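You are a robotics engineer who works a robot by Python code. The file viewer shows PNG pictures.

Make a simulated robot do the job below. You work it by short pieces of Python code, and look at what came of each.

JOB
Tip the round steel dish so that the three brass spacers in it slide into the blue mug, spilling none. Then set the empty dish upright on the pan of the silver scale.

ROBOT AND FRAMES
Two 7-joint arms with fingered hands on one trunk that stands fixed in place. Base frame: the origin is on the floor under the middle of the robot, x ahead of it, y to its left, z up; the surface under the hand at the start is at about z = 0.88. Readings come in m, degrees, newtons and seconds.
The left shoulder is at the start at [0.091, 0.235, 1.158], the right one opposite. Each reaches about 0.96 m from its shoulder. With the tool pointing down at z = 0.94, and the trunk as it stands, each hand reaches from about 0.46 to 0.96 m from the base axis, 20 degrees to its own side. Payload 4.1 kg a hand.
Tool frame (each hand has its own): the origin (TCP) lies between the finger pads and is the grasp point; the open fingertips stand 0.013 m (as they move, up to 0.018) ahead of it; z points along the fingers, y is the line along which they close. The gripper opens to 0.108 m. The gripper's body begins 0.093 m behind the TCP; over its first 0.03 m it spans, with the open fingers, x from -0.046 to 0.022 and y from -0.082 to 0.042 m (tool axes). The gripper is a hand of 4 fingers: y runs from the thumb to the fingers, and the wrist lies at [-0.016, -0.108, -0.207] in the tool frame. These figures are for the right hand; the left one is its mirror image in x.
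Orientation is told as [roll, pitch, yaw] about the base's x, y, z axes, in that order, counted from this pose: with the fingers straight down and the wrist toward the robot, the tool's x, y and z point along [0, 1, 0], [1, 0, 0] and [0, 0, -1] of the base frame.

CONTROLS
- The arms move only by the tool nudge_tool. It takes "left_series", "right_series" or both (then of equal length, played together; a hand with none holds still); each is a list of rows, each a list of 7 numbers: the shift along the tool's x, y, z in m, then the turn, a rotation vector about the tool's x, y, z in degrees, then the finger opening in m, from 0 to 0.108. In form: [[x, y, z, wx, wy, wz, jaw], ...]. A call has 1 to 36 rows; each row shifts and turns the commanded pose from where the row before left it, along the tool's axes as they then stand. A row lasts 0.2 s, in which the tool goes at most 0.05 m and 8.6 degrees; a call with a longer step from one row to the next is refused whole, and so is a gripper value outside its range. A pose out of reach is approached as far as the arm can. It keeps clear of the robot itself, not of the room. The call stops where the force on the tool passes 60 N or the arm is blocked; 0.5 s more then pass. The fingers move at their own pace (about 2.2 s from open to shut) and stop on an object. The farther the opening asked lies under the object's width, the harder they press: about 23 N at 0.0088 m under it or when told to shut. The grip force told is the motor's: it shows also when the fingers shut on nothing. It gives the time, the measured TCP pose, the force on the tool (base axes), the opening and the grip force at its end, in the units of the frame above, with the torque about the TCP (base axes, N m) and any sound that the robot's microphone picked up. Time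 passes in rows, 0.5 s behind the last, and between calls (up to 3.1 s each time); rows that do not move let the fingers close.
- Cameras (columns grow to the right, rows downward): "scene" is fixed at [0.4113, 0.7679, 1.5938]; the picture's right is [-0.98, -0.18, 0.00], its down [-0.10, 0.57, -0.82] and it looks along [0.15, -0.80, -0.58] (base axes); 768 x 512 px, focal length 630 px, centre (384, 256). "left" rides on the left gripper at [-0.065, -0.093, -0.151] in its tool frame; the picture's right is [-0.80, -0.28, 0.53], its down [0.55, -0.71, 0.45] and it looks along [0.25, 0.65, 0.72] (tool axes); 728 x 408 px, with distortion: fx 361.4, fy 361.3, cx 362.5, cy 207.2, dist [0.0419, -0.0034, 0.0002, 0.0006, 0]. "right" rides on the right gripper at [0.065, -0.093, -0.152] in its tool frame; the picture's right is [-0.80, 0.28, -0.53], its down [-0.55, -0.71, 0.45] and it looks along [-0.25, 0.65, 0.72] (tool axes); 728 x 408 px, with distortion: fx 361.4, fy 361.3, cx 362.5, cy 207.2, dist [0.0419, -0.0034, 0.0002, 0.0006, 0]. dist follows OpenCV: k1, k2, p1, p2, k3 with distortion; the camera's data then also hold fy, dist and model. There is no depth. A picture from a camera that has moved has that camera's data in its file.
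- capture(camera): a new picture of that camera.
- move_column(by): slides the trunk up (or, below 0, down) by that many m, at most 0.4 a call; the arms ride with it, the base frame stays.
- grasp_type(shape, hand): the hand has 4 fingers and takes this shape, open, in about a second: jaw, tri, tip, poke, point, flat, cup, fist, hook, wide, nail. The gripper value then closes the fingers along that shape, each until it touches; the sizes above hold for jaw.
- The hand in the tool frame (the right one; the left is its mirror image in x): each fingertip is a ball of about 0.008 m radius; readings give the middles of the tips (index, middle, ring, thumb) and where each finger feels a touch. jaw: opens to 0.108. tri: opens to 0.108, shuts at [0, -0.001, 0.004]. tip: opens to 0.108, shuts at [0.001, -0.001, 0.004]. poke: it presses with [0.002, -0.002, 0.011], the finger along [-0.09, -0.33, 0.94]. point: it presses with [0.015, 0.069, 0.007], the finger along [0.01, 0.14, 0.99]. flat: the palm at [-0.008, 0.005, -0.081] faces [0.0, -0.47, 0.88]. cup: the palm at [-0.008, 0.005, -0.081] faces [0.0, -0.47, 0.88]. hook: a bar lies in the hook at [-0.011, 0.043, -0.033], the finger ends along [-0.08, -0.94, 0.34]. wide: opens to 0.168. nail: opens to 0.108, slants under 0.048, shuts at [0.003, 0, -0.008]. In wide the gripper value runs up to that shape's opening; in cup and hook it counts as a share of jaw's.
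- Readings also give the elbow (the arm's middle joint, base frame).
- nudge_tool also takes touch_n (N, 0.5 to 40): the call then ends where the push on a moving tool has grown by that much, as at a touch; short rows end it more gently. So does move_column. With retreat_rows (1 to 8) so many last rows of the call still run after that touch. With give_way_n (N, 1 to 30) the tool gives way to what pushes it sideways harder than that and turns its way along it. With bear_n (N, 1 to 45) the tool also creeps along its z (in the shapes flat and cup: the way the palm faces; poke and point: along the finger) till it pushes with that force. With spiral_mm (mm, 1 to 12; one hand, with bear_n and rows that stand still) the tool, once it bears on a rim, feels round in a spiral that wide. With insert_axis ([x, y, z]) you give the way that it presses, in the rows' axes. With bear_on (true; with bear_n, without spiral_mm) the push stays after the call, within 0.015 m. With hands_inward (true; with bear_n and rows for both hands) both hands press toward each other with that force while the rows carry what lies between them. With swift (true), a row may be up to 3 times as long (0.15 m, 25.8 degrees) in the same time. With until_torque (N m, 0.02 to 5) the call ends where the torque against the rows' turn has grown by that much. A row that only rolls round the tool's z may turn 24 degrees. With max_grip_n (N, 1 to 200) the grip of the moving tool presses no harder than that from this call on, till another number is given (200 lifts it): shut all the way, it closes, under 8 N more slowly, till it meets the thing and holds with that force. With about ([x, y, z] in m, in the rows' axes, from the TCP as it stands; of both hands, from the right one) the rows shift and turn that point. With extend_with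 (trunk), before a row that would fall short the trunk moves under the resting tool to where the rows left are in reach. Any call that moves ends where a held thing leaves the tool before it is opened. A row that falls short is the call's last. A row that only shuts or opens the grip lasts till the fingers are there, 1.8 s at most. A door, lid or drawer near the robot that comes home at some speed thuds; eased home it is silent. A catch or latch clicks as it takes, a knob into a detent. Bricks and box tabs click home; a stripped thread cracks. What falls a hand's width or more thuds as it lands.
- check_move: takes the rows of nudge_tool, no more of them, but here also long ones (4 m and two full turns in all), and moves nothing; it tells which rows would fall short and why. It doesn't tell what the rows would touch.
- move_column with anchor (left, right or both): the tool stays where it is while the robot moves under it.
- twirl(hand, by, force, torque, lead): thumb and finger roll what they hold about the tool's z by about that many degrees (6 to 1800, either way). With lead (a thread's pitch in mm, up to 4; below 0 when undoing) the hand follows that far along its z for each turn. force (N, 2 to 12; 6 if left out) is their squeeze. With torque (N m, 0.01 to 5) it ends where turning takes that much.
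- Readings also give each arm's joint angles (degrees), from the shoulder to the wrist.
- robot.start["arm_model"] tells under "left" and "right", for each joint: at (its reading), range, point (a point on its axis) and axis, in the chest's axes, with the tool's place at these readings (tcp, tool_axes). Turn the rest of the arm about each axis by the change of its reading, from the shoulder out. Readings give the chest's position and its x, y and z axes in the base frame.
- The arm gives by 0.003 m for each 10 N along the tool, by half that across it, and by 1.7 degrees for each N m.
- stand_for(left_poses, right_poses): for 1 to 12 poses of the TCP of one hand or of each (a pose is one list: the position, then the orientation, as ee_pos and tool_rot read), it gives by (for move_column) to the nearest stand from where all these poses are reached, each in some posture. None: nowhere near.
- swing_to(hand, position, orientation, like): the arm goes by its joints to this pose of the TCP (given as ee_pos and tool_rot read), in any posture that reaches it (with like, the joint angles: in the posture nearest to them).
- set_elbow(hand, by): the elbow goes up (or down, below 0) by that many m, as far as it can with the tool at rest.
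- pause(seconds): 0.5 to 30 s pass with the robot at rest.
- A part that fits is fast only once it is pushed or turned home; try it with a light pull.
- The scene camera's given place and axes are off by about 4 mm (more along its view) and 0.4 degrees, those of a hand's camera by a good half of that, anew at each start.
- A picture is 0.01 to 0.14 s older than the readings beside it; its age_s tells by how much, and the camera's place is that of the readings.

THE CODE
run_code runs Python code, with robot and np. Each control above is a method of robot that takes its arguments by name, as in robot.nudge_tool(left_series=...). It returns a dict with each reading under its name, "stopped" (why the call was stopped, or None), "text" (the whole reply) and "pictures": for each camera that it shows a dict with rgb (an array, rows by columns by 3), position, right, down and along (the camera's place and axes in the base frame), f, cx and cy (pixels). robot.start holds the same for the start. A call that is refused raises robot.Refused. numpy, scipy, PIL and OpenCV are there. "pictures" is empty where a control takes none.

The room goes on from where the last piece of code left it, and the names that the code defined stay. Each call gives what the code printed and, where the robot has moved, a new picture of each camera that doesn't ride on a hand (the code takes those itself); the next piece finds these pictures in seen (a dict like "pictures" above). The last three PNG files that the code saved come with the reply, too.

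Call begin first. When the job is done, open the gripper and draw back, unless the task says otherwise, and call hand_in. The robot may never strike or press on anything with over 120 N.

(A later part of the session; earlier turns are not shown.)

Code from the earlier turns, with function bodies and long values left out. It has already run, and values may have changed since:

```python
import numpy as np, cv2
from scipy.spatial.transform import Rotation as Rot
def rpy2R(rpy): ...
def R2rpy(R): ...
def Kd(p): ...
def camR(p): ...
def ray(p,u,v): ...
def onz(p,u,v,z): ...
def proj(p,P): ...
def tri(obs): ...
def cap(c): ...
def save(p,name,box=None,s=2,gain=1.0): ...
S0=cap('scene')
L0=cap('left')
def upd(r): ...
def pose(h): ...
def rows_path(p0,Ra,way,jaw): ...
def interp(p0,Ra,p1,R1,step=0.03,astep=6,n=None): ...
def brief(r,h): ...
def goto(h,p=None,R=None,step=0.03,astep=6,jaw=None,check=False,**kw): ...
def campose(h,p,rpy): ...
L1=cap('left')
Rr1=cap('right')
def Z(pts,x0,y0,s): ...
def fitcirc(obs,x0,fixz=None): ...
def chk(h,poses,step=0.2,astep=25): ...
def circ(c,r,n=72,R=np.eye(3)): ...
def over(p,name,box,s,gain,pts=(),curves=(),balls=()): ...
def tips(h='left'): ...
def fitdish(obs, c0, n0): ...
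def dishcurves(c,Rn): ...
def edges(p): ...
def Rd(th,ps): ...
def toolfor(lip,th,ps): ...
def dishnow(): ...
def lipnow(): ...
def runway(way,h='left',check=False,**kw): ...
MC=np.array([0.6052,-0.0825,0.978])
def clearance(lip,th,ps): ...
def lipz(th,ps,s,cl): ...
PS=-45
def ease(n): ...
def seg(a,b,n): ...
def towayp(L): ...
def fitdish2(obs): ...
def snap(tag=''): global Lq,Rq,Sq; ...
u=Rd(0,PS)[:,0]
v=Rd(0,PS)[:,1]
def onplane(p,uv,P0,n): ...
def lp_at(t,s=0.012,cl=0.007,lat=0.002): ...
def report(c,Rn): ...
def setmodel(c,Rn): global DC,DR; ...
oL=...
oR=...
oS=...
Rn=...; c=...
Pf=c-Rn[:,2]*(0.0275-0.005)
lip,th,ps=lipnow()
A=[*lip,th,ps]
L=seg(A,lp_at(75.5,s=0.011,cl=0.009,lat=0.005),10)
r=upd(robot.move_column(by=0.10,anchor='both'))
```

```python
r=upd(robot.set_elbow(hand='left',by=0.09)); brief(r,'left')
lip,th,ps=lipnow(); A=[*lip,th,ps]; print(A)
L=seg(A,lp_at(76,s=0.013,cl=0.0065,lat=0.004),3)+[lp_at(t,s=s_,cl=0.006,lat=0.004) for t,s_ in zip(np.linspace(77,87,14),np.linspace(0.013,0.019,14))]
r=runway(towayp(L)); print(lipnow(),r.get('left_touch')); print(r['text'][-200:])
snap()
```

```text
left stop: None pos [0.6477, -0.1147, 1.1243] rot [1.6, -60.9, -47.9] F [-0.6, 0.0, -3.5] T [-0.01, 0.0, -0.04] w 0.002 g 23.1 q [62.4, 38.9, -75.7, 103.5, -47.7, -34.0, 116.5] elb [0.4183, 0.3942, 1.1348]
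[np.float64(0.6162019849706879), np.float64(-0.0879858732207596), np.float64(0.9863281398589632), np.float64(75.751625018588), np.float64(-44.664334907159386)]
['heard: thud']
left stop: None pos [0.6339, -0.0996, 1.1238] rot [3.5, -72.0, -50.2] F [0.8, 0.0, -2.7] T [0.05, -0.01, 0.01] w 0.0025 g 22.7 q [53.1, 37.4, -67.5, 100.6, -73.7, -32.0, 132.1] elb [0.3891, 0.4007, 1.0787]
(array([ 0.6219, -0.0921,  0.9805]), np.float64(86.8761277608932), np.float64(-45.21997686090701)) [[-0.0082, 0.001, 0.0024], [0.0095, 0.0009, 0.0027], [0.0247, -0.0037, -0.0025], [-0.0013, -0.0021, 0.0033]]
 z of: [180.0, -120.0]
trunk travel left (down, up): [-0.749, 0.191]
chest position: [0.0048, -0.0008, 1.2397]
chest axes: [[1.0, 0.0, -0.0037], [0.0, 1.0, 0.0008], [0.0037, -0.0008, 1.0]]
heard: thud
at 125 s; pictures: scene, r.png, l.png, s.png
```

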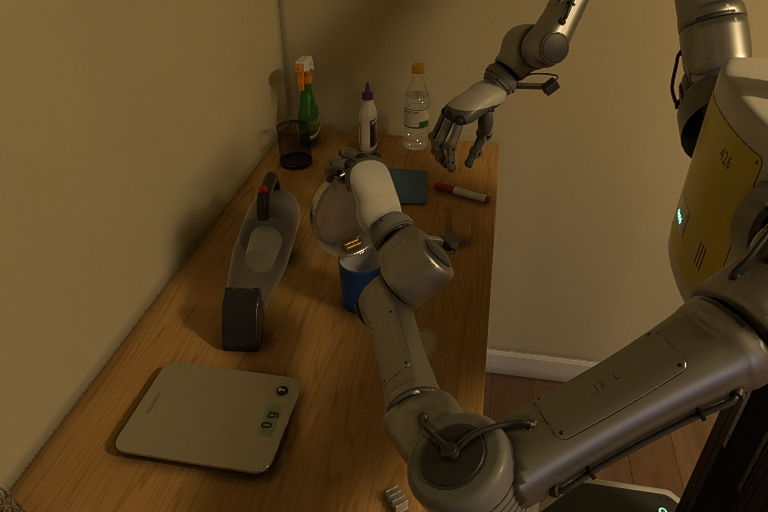

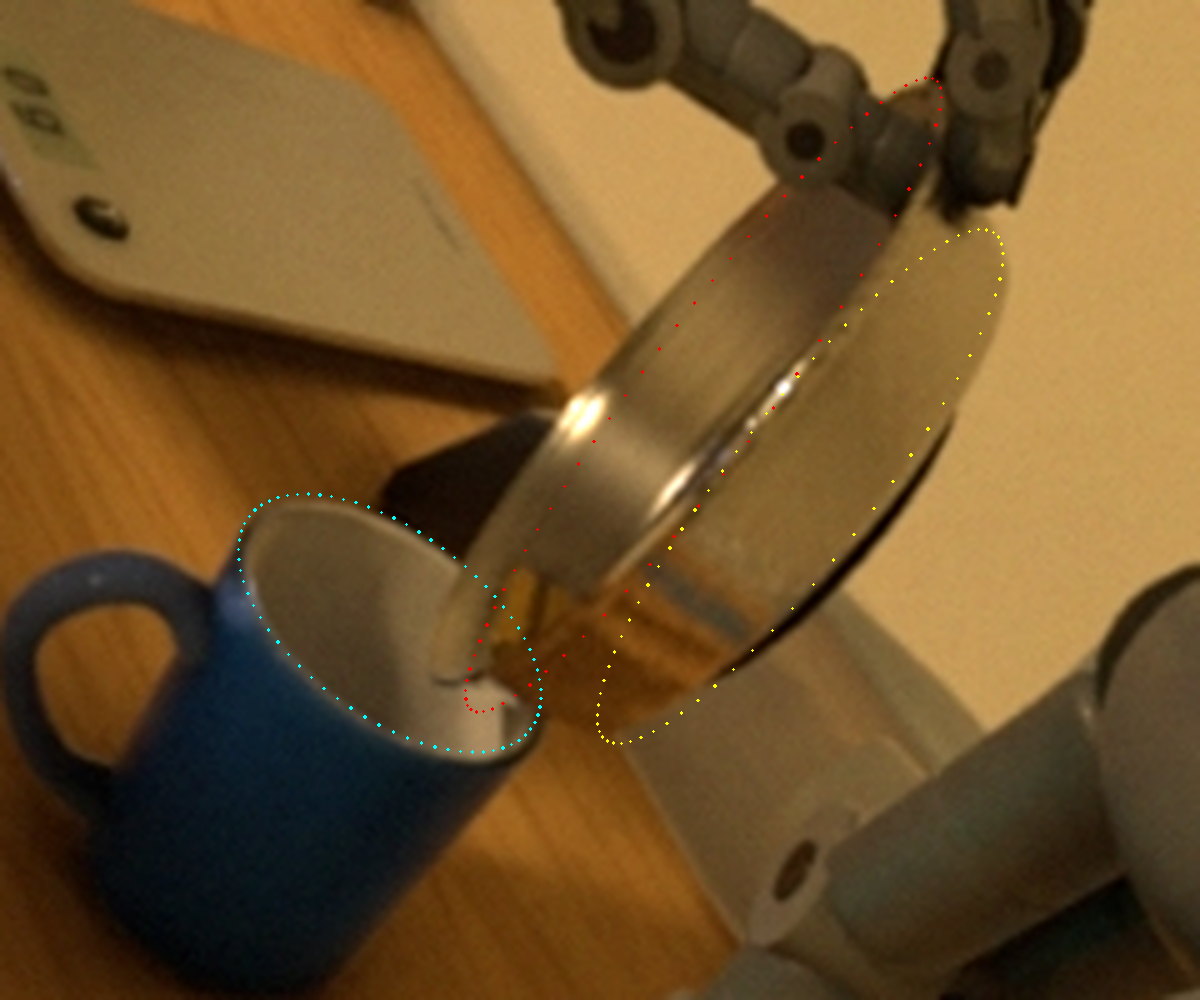

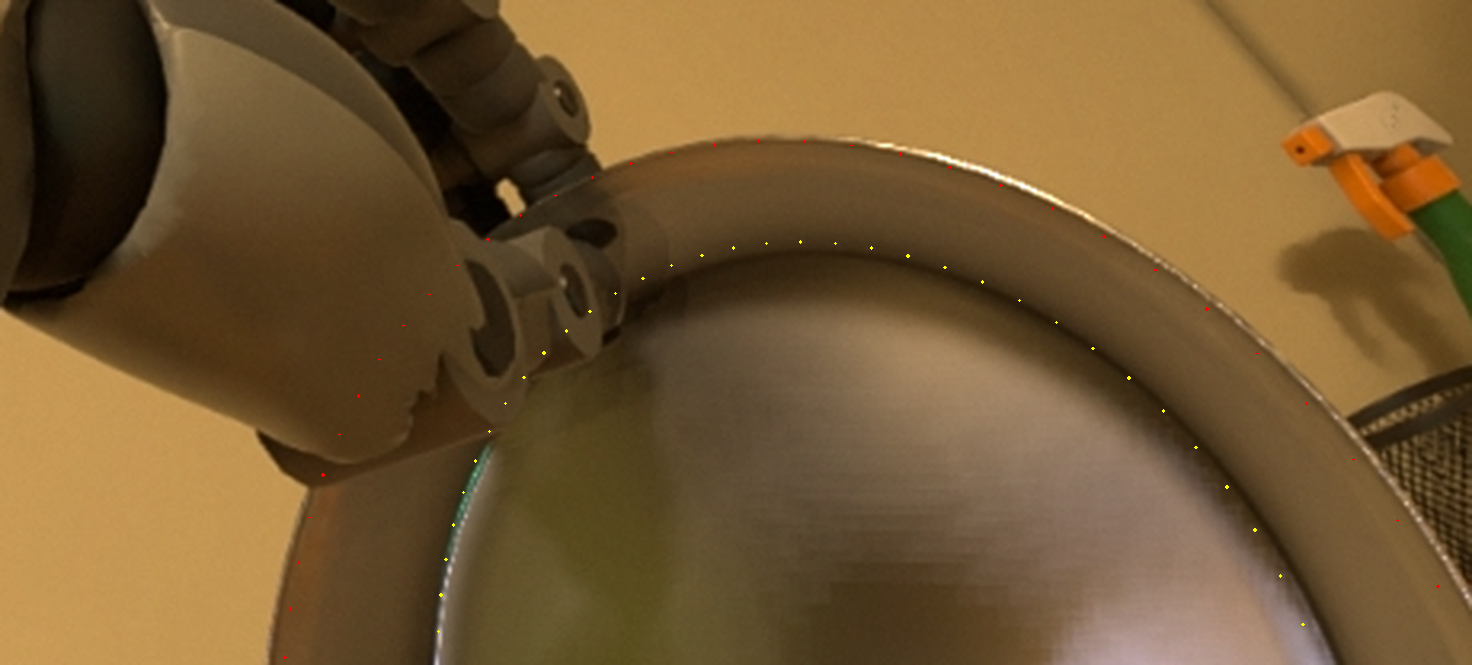

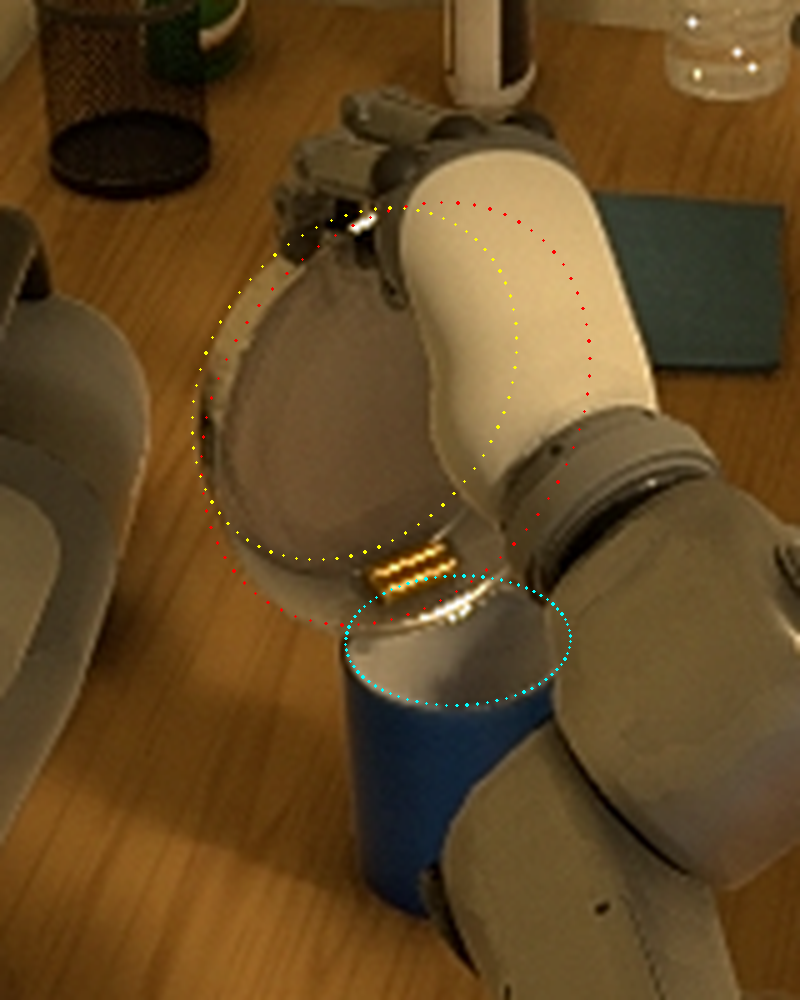

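```python
L=[lp_at(t,s=s_,cl=0.006,lat=0.004) for t,s_ in zip(np.linspace(87.6,97,16),np.linspace(0.019,0.022,16))]
print(L[0],L[-1])
r=runway(towayp(L)); print(lipnow(),r.get('left_touch')); print(r['text'][-100:])
snap()
```

```text
[np.float64(0.6214634559672906), np.float64(-0.0931066017177982), np.float64(0.9795000000000078), np.float64(87.6), -45] [np.float64(0.6235847763108502), np.float64(-0.09522792206135786), np.float64(0.9785000000000079), np.float64(97.0), -45]
['heard: thud, thud']
left stop: None pos [0.6177, -0.0851, 1.1213] rot [10.8, -81.8, -57.1] F [-0.2, -0.5, -2.8] T [0.0, 0.05, -0.01] w 0.0017 g 22.7 q [49.7, 37.2, -66.9, 98.7, -91.4, -39.5, 145.0] elb [0.3761, 0.4024, 1.0578]
(array([ 0.6235, -0.095 ,  0.9777]), np.float64(96.79396825380938), np.float64(-44.98934816223654)) [[-0.0082, 0.0016, 0.0029], [0.0093, 0.0012, 0.0032], [0.0247, -0.0041, -0.0022], [-0.0006, -0.0018, 0.0023]]
397]
chest axes: [[1.0, 0.0, -0.0037], [0.0, 1.0, 0.0009], [0.0037, -0.0009, 1.0]]
heard: thud, thud
at 129 s; pictures: scene, r.png, l.png, s.png
```

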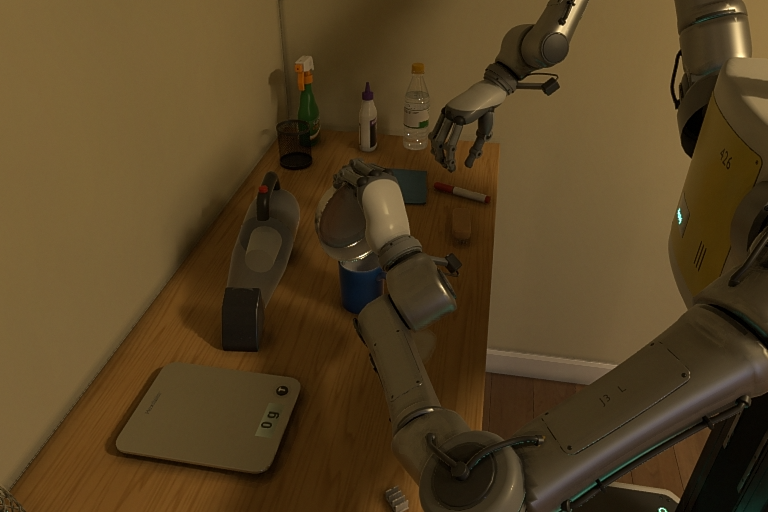

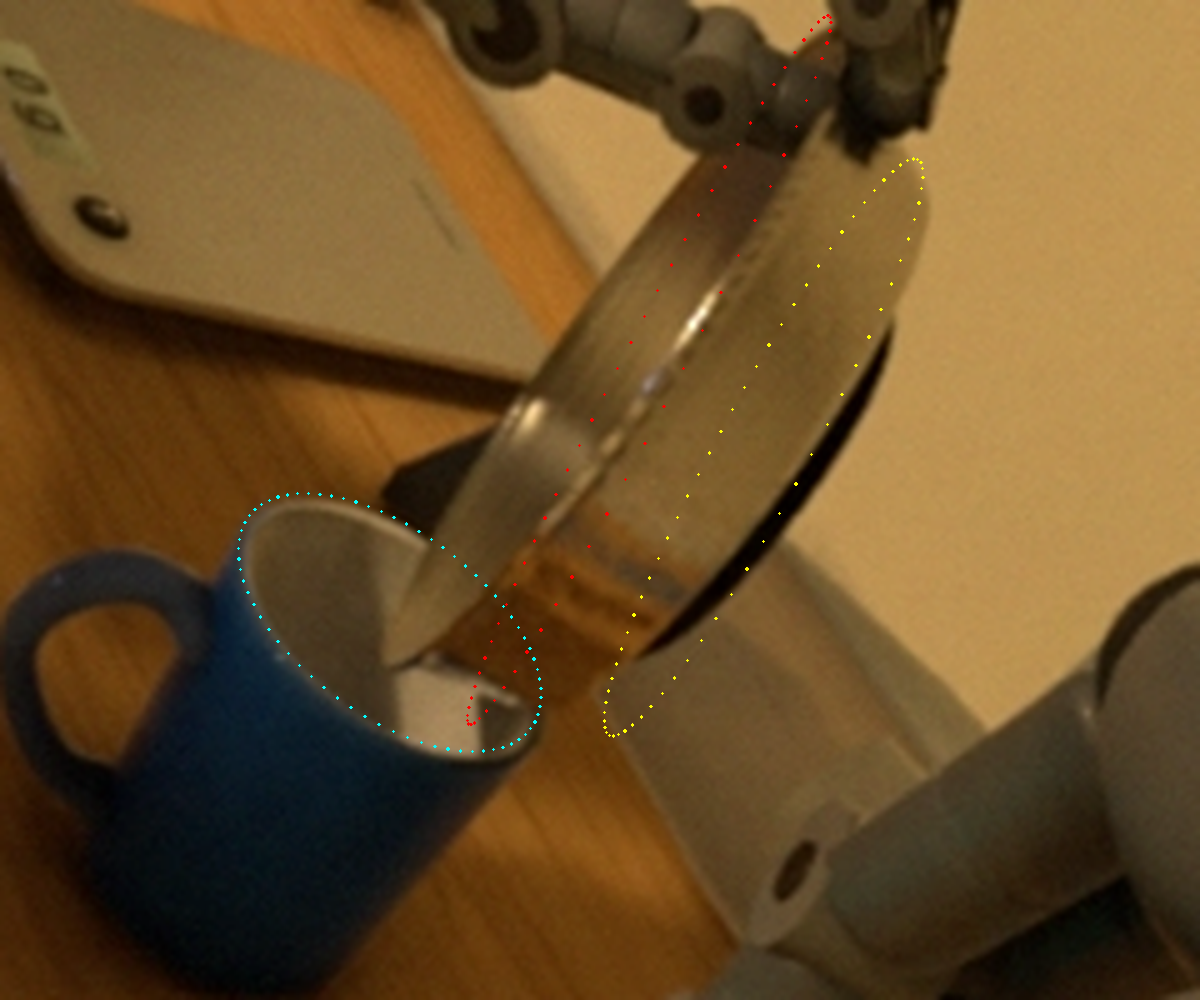

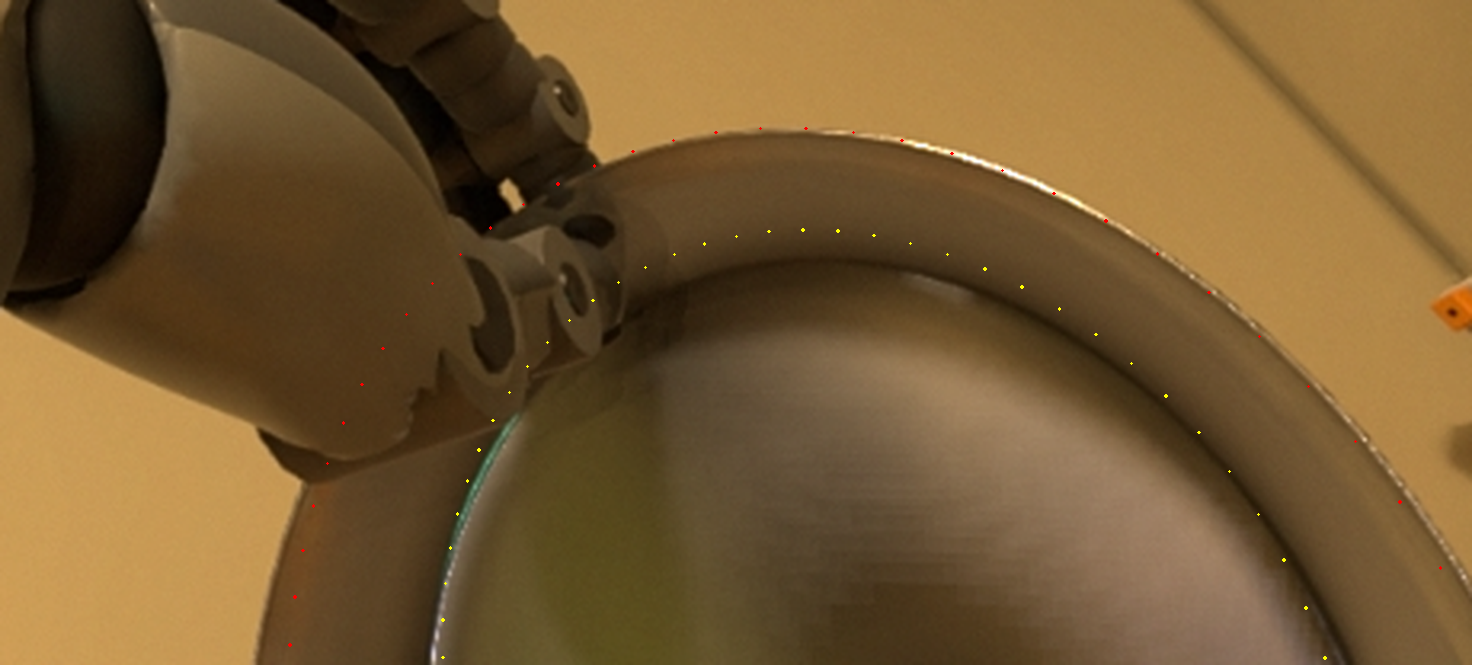

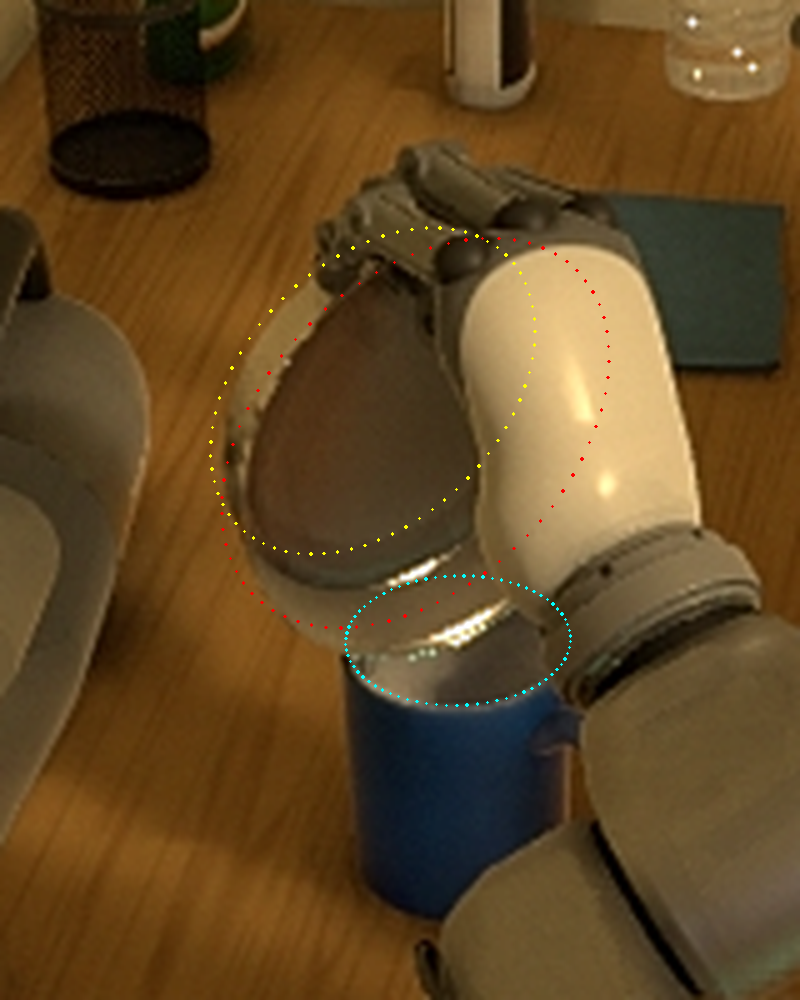

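```python
lip,th,ps=lipnow(); A=[*lip,th,ps]
B=[lip[0],lip[1],1.03,93,PS]; C=[lip[0]-0.01,lip[1]+0.01,1.05,62,PS]
r=runway(towayp(seg(A,B,10)+seg(B,C,22))); print(lipnow(),r.get('left_touch'))
Rq=cap('right'); save(Rq,'r.png',gain=2.0)
# scale and nozzle geometry
print('nozzle tip',tri([(L1,392,71),(Rr1,369,119),(S0,258.5,350)]))
print('nozzle far corner',tri([(L1,360.5,65),(S0,222.5,349.5)]))
print('nozzle top',tri([(L0,699,82),(S0,260,289)]), tri([(L0,654,66),(S0,226,288)]))
for nm,p,pts in [('L0',L0,[(452,185),(541,131),(651,232),(530,299)]),('S0',S0,[(116,445),(168,362),(301,380),(265,474)])]:
    print(nm,[onz(p,a,b,0.9005) for a,b in pts])
cs=[circ([0.768,0.22,0.9005],0.064),circ([0.768,0.22,0.9005],0.002)]
over(S0,'s.png',(90,270,330,500),4,1.6,curves=cs)
```

```text
left stop: None pos [0.6664, -0.1352, 1.1743] rot [0.9, -47.5, -47.4] F [-0.4, -0.7, -2.5] T [-0.01, -0.02, 0.01] w 0.0018 g 22.8 q [83.1, 41.8, -86.1, 106.9, -14.1, -35.6, 106.3] elb [0.4506, 0.369, 1.2585]
(array([ 0.6132, -0.0866,  1.0496]), np.float64(62.34872836478021), np.float64(-44.62333524006229)) [[-0.0082, -0.0002, 0.0026], [0.0106, 0.0012, 0.0041], [0.0246, -0.0049, -0.0016], [-0.0009, -0.0018, 0.002]]
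nozzle tip (array([0.7454, 0.0716, 0.8849]), [array([-0.3, -0.8]), array([-1.5,  0.1]), array([-1. , -0.3])])
nozzle far corner (array([0.8002, 0.0831, 0.8869]), [array([0. , 0.1]), array([-0. , -0.1])])
nozzle top (array([0.7527, 0.014 , 0.9642]), [array([0.3, 0.5]), array([-0.3, -0.2])]) (array([0.808 , 0.0186, 0.9608]), [array([-0.4, -0.7]), array([0.5, 0.4])])
L0 [array([0.8682, 0.2934, 0.9005]), array([0.8617, 0.1397, 0.9005]), array([0.6557, 0.1394, 0.9005]), array([0.651 , 0.2923, 0.9005])]
S0 [array([0.8623, 0.2957, 0.9005]), array([0.8647, 0.1376, 0.9005]), array([0.6521, 0.1372, 0.9005]), array([0.6508, 0.3033, 0.9005])]
at 136 s; pictures: scene, r.png, s.png
```

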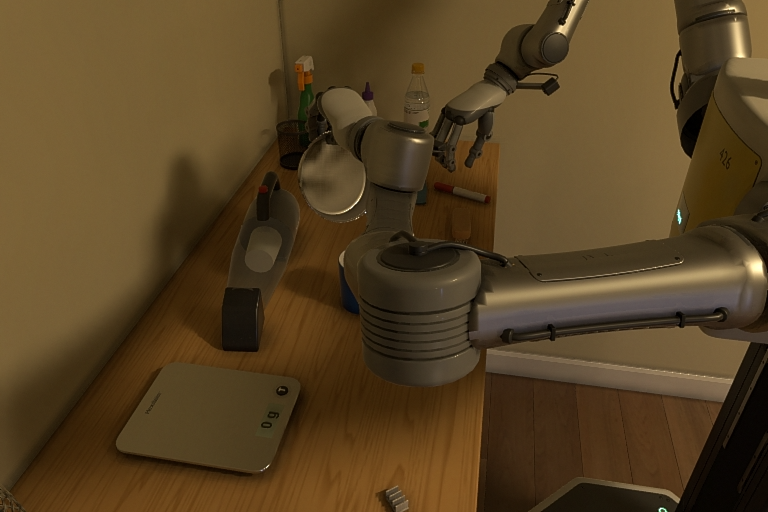

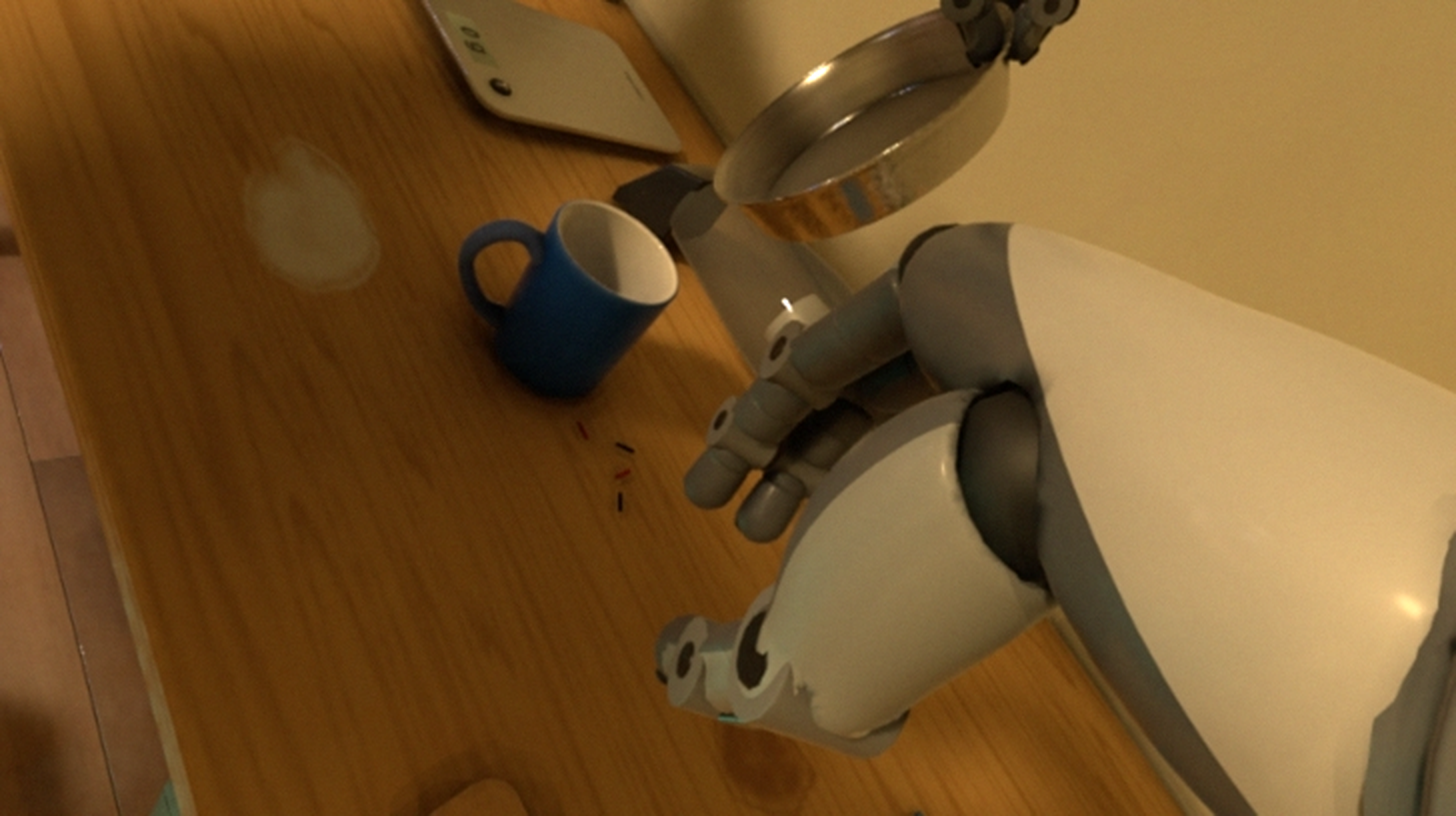

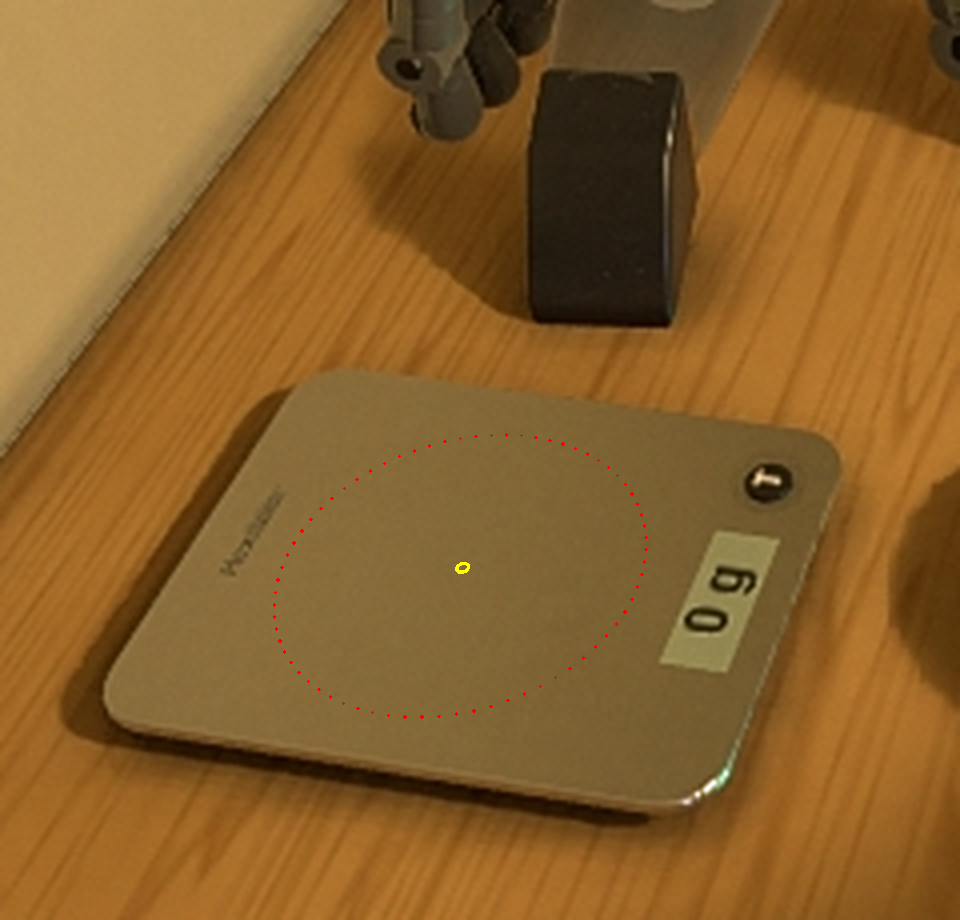

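```python
print('fan base',onz(L0,297,385,0.9),onz(L1,175,400,0.91),'hub ray',[onz(L0,170,373,z) for z in (1.0,1.05,1.1,1.15)])
def tway(P,ns):
    p0,Ra=pose('left'); way=[]
    for (q,rp),n in zip(P,ns):
        q=np.array(q,float); R1=rpy2R(rp); w=Rot.from_matrix(Ra.T@R1).as_rotvec()
        way+=[(p0+(q-p0)*e,Ra@Rot.from_rotvec(w*e).as_matrix()) for e in ease(n)]; p0,Ra=q,R1
    return way
P=[([0.66,0.05,1.14],[0,-30,-65]),([0.70,0.11,1.06],[0,3,-92]),([0.744,0.15,1.0],[0,34,-110])]
runway(tway(P,[10,10,10]),check=True)
r=runway(tway(P[:1],[22])); print(r.get('left_touch'))
if not r['stopped']:
    r=runway(tway(P[1:2],[24])); print(r.get('left_touch'))
Lq=cap('left'); save(Lq,'l.png',gain=1.3)
```

```text
fan base [0.7035 0.6716 0.9   ] [0.7272 0.6387 0.91  ] hub ray [array([0.7893, 0.8466, 1.    ]), array([0.7519, 0.7754, 1.05  ]), array([0.7146, 0.7043, 1.1   ]), array([0.6772, 0.6331, 1.15  ])]
every row is in reach
left fingertips at the last pose, as now bent (base frame): [[0.736, 0.149, 0.993], [0.753, 0.144, 0.992], [0.77, 0.139, 0.999], [0.746, 0.157, 1.001]]
left stop: None pos [0.6601, 0.0515, 1.1405] rot [-0.6, -30.2, -65.0] F [0.3, 0.7, -3.6] T [-0.04, -0.05, -0.03] w 0.0012 g 23.1 q [85.5, 65.0, -93.1, 101.3, -10.3, 13.5, 102.0] elb [0.3724, 0.4932, 1.316]
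[[-0.0081, 0.0018, 0.0036], [0.0098, 0.001, 0.0056], [0.0239, -0.0062, 0.0004], [-0.0006, -0.002, 0.001]]
left stop: None pos [0.7006, 0.1101, 1.0589] rot [0.3, 3.3, -91.7] F [-0.3, -0.5, -3.0] T [-0.13, -0.01, 0.0] w 0.0016 g 22.8 q [99.9, 46.9, -115.9, 66.2, -20.3, 55.9, 96.5] elb [0.4362, 0.3754, 1.3542]
[[-0.0087, 0.0017, 0.0051], [0.0097, 0.0026, 0.0077], [0.0254, -0.0046, 0.0004], [-0.0012, -0.0033, -0.0008]]
at 146 s; pictures: scene, l.png
```

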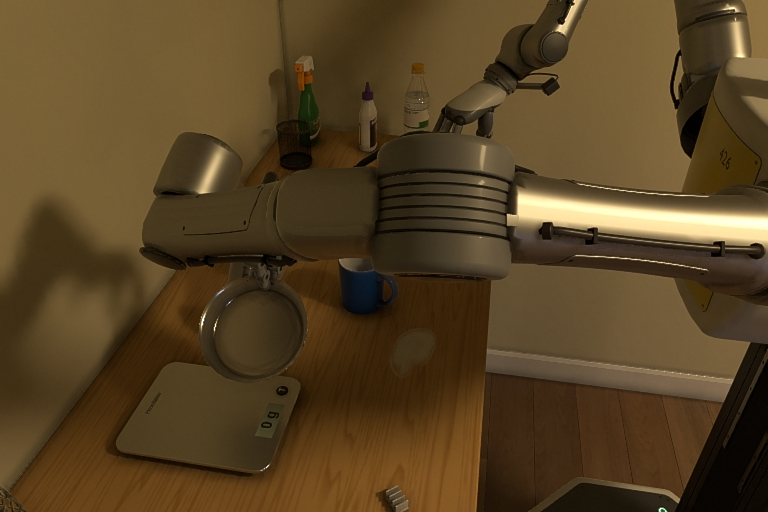

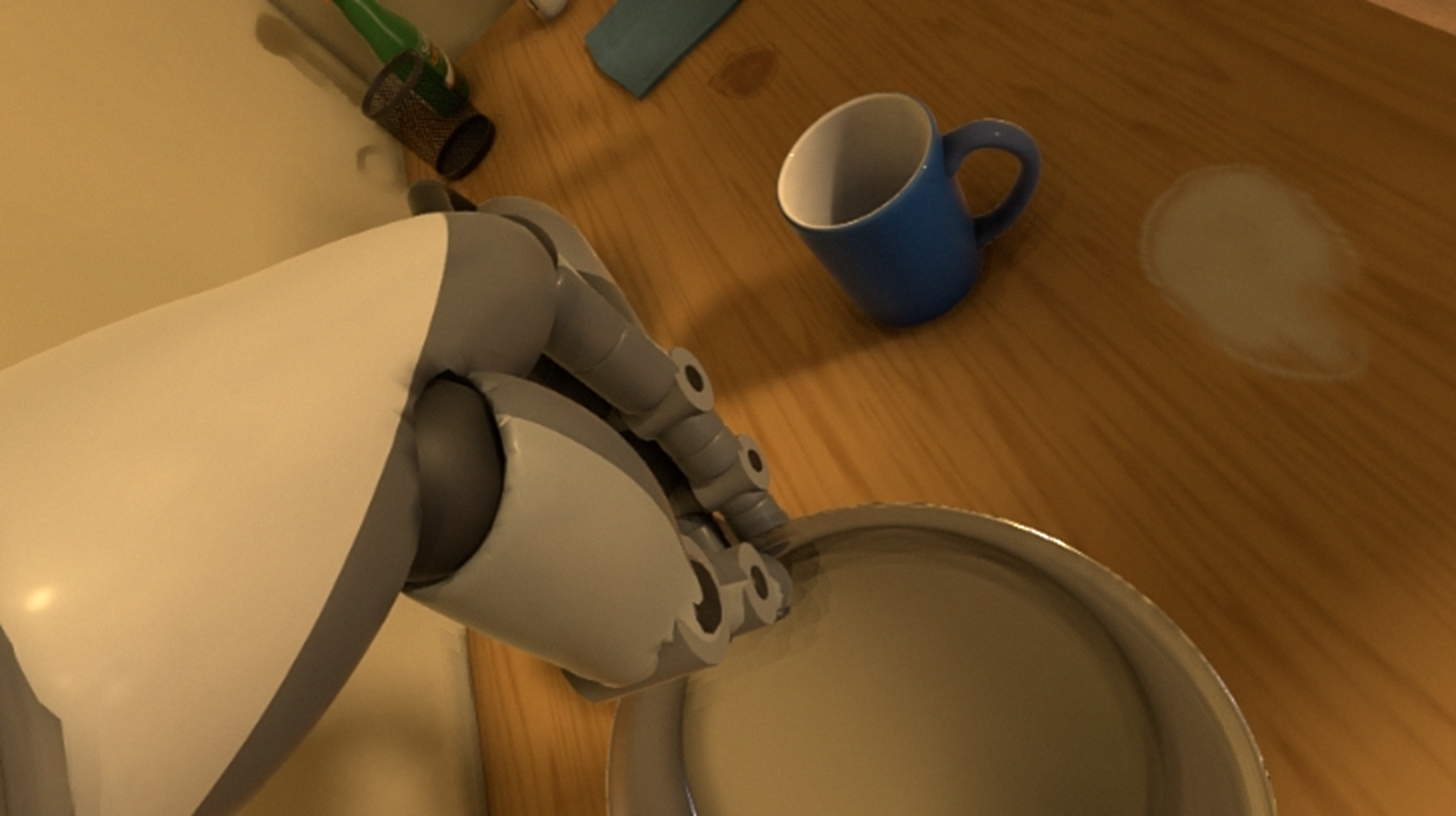

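```python
P3=[([0.744,0.15,0.985],[0,34,-110])]
rr=runway(tway(P3,[20]),check=True)
if 'every row is in reach' in rr['text']:
    r=runway(tway(P3,[24])); print(r.get('left_touch'))
Lq=cap('left');Sq=cap('scene');Rq=cap('right')
save(Lq,'l.png',(200,200,660,408),3.2,1.3); save(Sq,'s.png',(110,270,330,480),5,1.6); save(Rq,'r.png',(190,0,400,120),5,2.2)
```

```text
every row is in reach
left fingertips at the last pose, as now bent (base frame): [[0.735, 0.149, 0.98], [0.751, 0.143, 0.978], [0.769, 0.139, 0.986], [0.746, 0.156, 0.988]]
left stop: None pos [0.743, 0.149, 0.9875] rot [0.1, 33.8, -110.1] F [0.3, 0.7, -3.1] T [-0.17, 0.08, 0.01] w 0.0005 g 22.8 q [100.0, 29.9, -125.7, 47.2, -38.8, 66.3, 89.5] elb [0.4691, 0.2752, 1.3273]
[[-0.0078, 0.0021, 0.005], [0.0071, 0.004, 0.0084], [0.025, -0.006, 0.0013], [-0.001, -0.0041, -0.0019]]
at 152 s; pictures: scene, l.png, s.png, r.png
```

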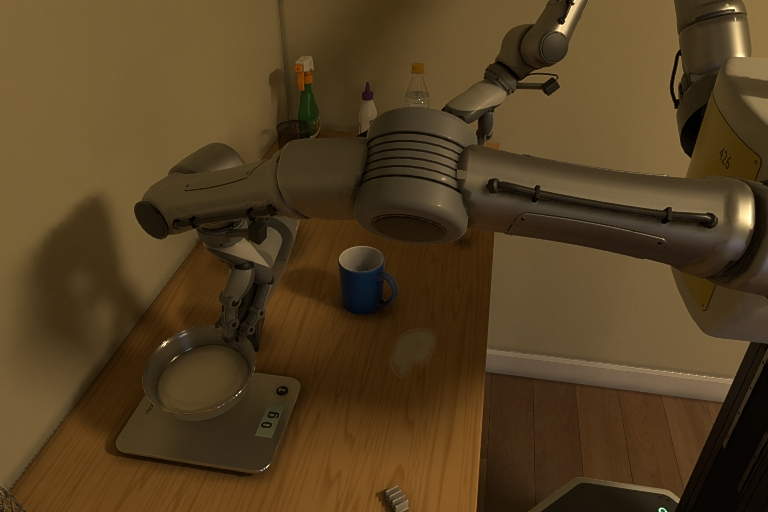

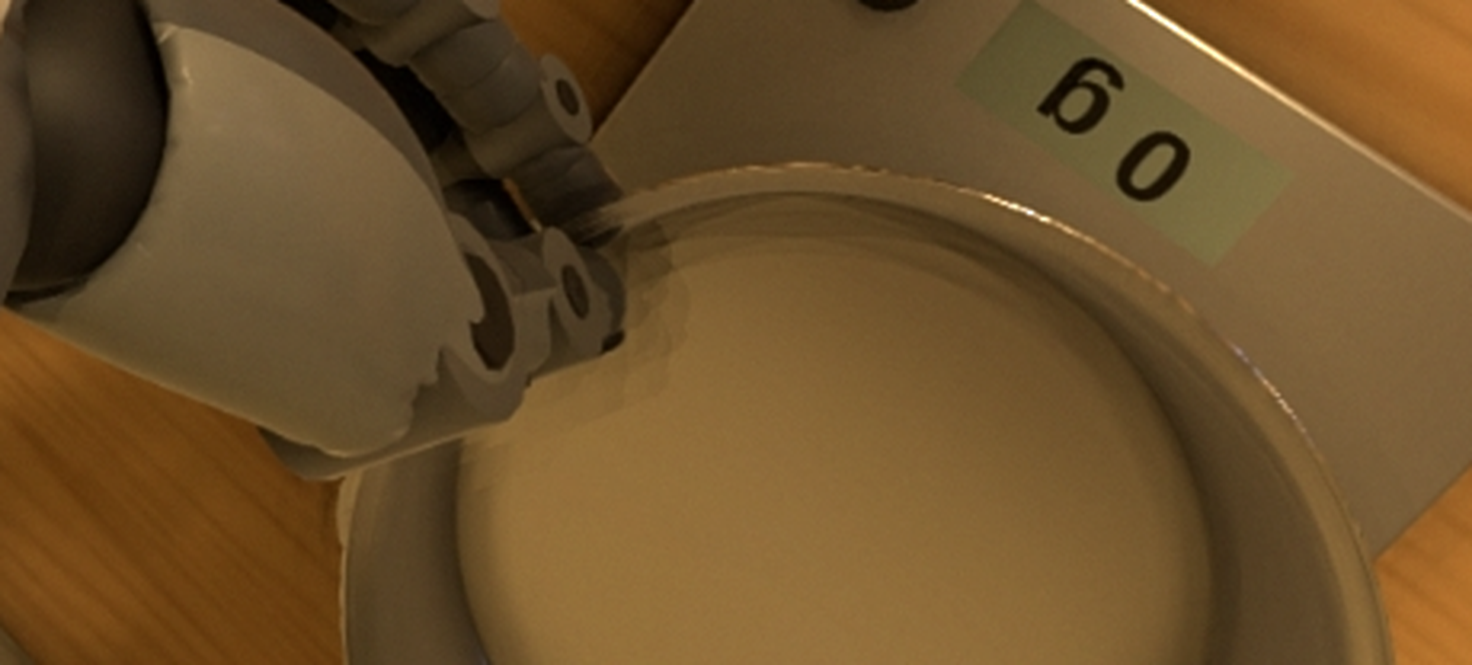

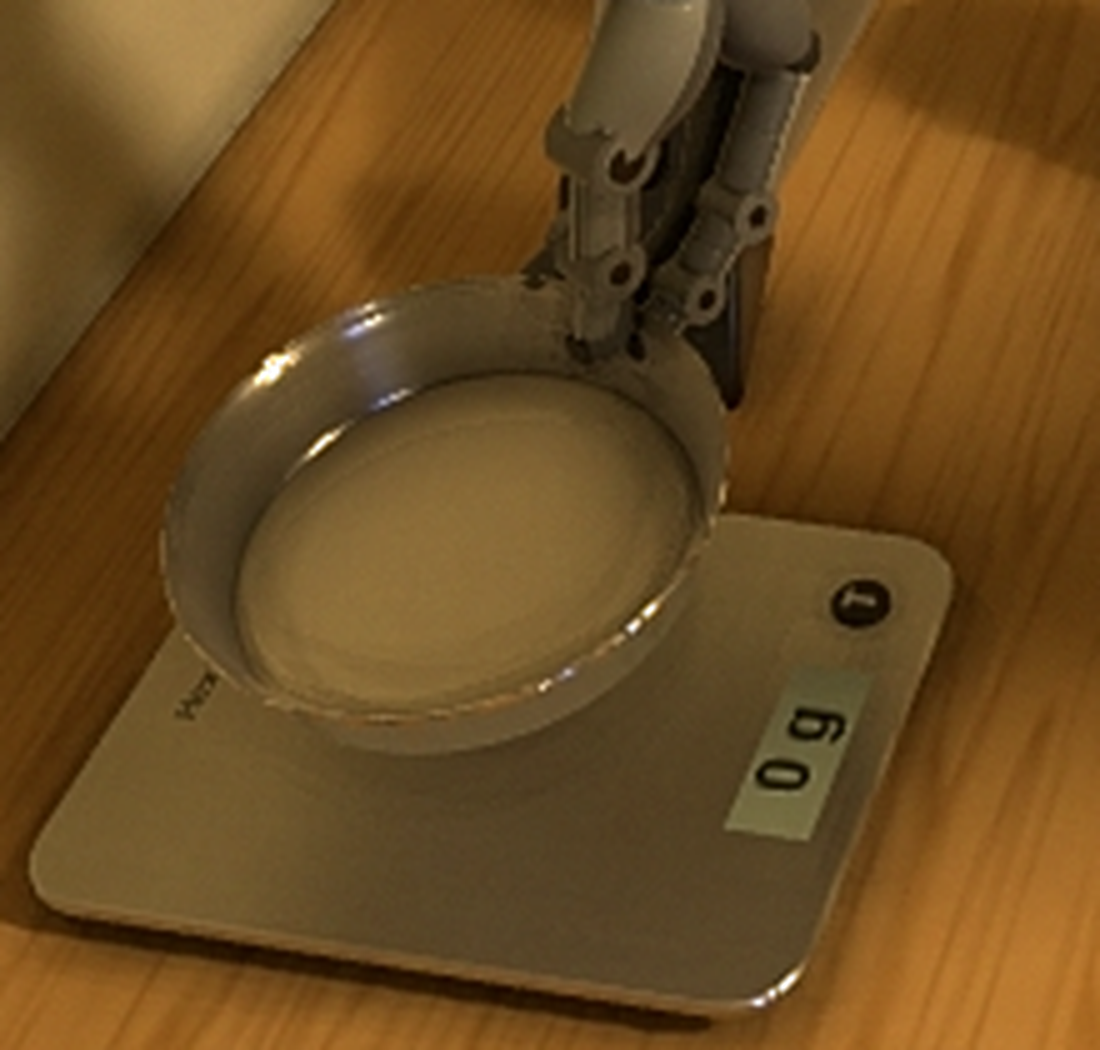

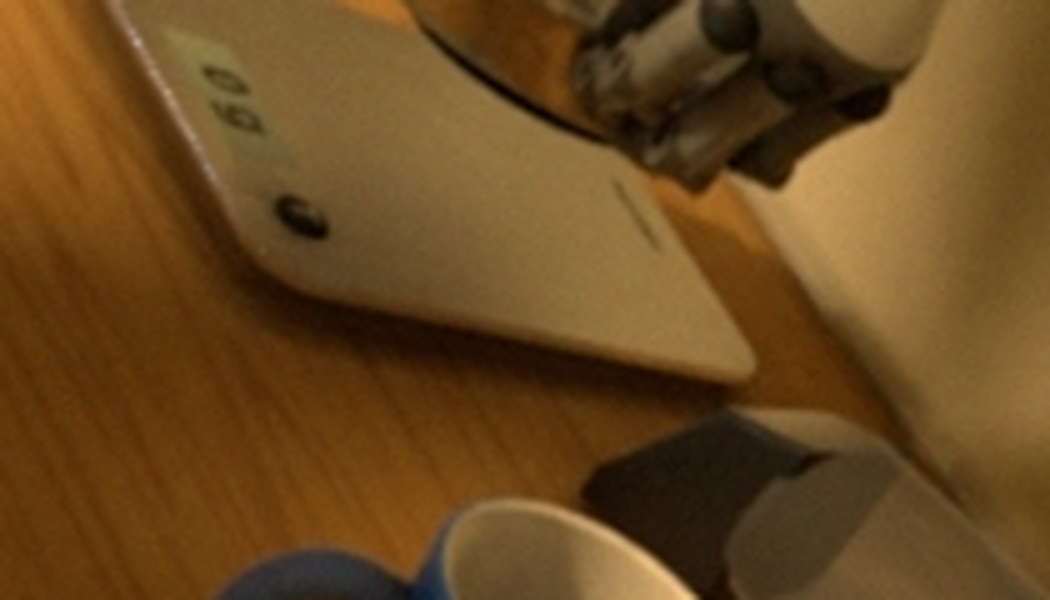

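```python
p,R=pose('left'); DC=np.array([-0.0023,-0.058,0.039]); nz=np.array([0,-0.66,-0.75]); nz/=np.linalg.norm(nz); nx=-DC+nz*(DC@nz); nx/=np.linalg.norm(nx); DR=np.c_[nx,np.cross(nz,nx),nz]
oL=[(Lq,'rim',Z([(345,650),(338,570),(350,485),(620,195),(700,173),(800,163),(920,177),(1060,228),(1180,298),(1290,415),(1360,540),(1392,655)],200,200,3.2)),
    (Lq,'floor',Z([(485,655),(458,560),(460,455),(630,228),(700,203),(800,192),(920,210),(1040,268),(1140,365),(1200,480),(1213,590)],200,200,3.2))]
oS=[(Sq,'rim',Z([(162,550),(180,470),(268,365),(365,307),(460,278),(690,345),(724,420),(722,500),(690,565),(645,615),(550,683),(400,720),(290,708),(200,655)],110,270,5)),
    (Sq,'floor',Z([(236,590),(260,510),(322,442),(392,398),(490,372),(600,385),(680,450),(700,520)],110,270,5))]
for o in [oL,oS,oL+oS]: c,Rn=fitdish2(o)
DC=R.T@(c-p); DR=R.T@Rn; print([Rn.T@(t-c) for t in tips()])
# tool pose that levels the dish
ax=np.cross(Rn[:,2],[0,0,1]); ang=np.arcsin(np.linalg.norm(ax)); Rl=Rot.from_rotvec(ax/np.linalg.norm(ax)*ang).as_matrix()@R
print(np.degrees(ang),R2rpy(Rl), np.array([0.766,0.216,0.9435])-Rl@DC)
```

```text
[0.7654 0.2189 0.9839] [0.0423 0.1345 0.99  ] tilt 8.1 lip [0.7886 0.2892 0.9733] 0.49
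[0.7683 0.2083 0.9776] [-0.0029  0.1206  0.9927] tilt 6.9 lip [0.7916 0.2789 0.9691] 0.27
[0.7652 0.2184 0.9853] [0.042  0.126  0.9911] tilt 7.6 lip [0.7884 0.2888 0.9754] 1.22
[array([ 0.0745, -0.008 , -0.0136]), array([ 0.076 ,  0.0094, -0.0167]), array([ 0.0738,  0.0287, -0.0057]), array([ 0.0652,  0.0003, -0.0034])]
7.63325116808801 [  -0.1958   41.4297 -110.2809] [0.7439 0.147  0.936 ]
at 152 s; pictures: none, as the robot has not moved
```

```python
r=runway(tway([([0.744,0.147,0.958],[0,40,-110])],[14]))
print(dishnow())
r=goto('left',[0.744,0.147,0.930],[0,40,-110],step=0.0015,touch_n=2.0)
r=upd(robot.pause(seconds=1.5)); brief(r,'left'); print(r.get('left_touch'))
Sq=cap('scene');Lq=cap('left'); save(Sq,'s.png',(110,290,330,480),5,1.6); save(Lq,'l.png',gain=1.3)
```

```text
left stop: None pos [0.7455, 0.1465, 0.9561] rot [-0.3, 40.0, -110.0] F [0.2, 0.1, -2.5] T [-0.19, 0.11, 0.0] w 0.0013 g 23.0 q [98.1, 26.2, -125.7, 45.2, -45.6, 65.2, 94.2] elb [0.472, 0.2536, 1.3095]
(array([0.7673, 0.2158, 0.9618]), array([[-0.3073,  0.9516,  0.0098],
       [-0.9513, -0.3074,  0.023 ],
       [ 0.0249, -0.0023,  0.9997]]))
left stop: stopped in row 18 (left hand): the force on the tool changed by as much as was asked; the commanded pose now lies on the row's line, as far along as the tool got pos [0.7428, 0.1474, 0.9351] rot [-0.1, 40.0, -110.5] F [-0.1, -1.6, -1.6] T [-0.13, 0.09, -0.02] w 0.0002 g 23.1 q [96.5, 25.7, -125.8, 45.4, -46.4, 63.3, 94.2] elb [0.4734, 0.2553, 1.2961]
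left stop: None pos [0.7428, 0.1474, 0.9352] rot [0.0, 40.0, -110.5] F [0.7, 0.6, -2.1] T [-0.1, 0.08, 0.0] w 0.0001 g 23.4 q [96.5, 25.7, -125.8, 45.4, -46.4, 63.3, 94.2] elb [0.4734, 0.2553, 1.2961]
[[-0.0084, 0.0022, 0.0053], [0.0083, 0.0036, 0.0085], [0.0253, -0.0043, 0.0003], [-0.0013, -0.0029, -0.0011]]
at 161 s; pictures: scene, s.png, l.png
```

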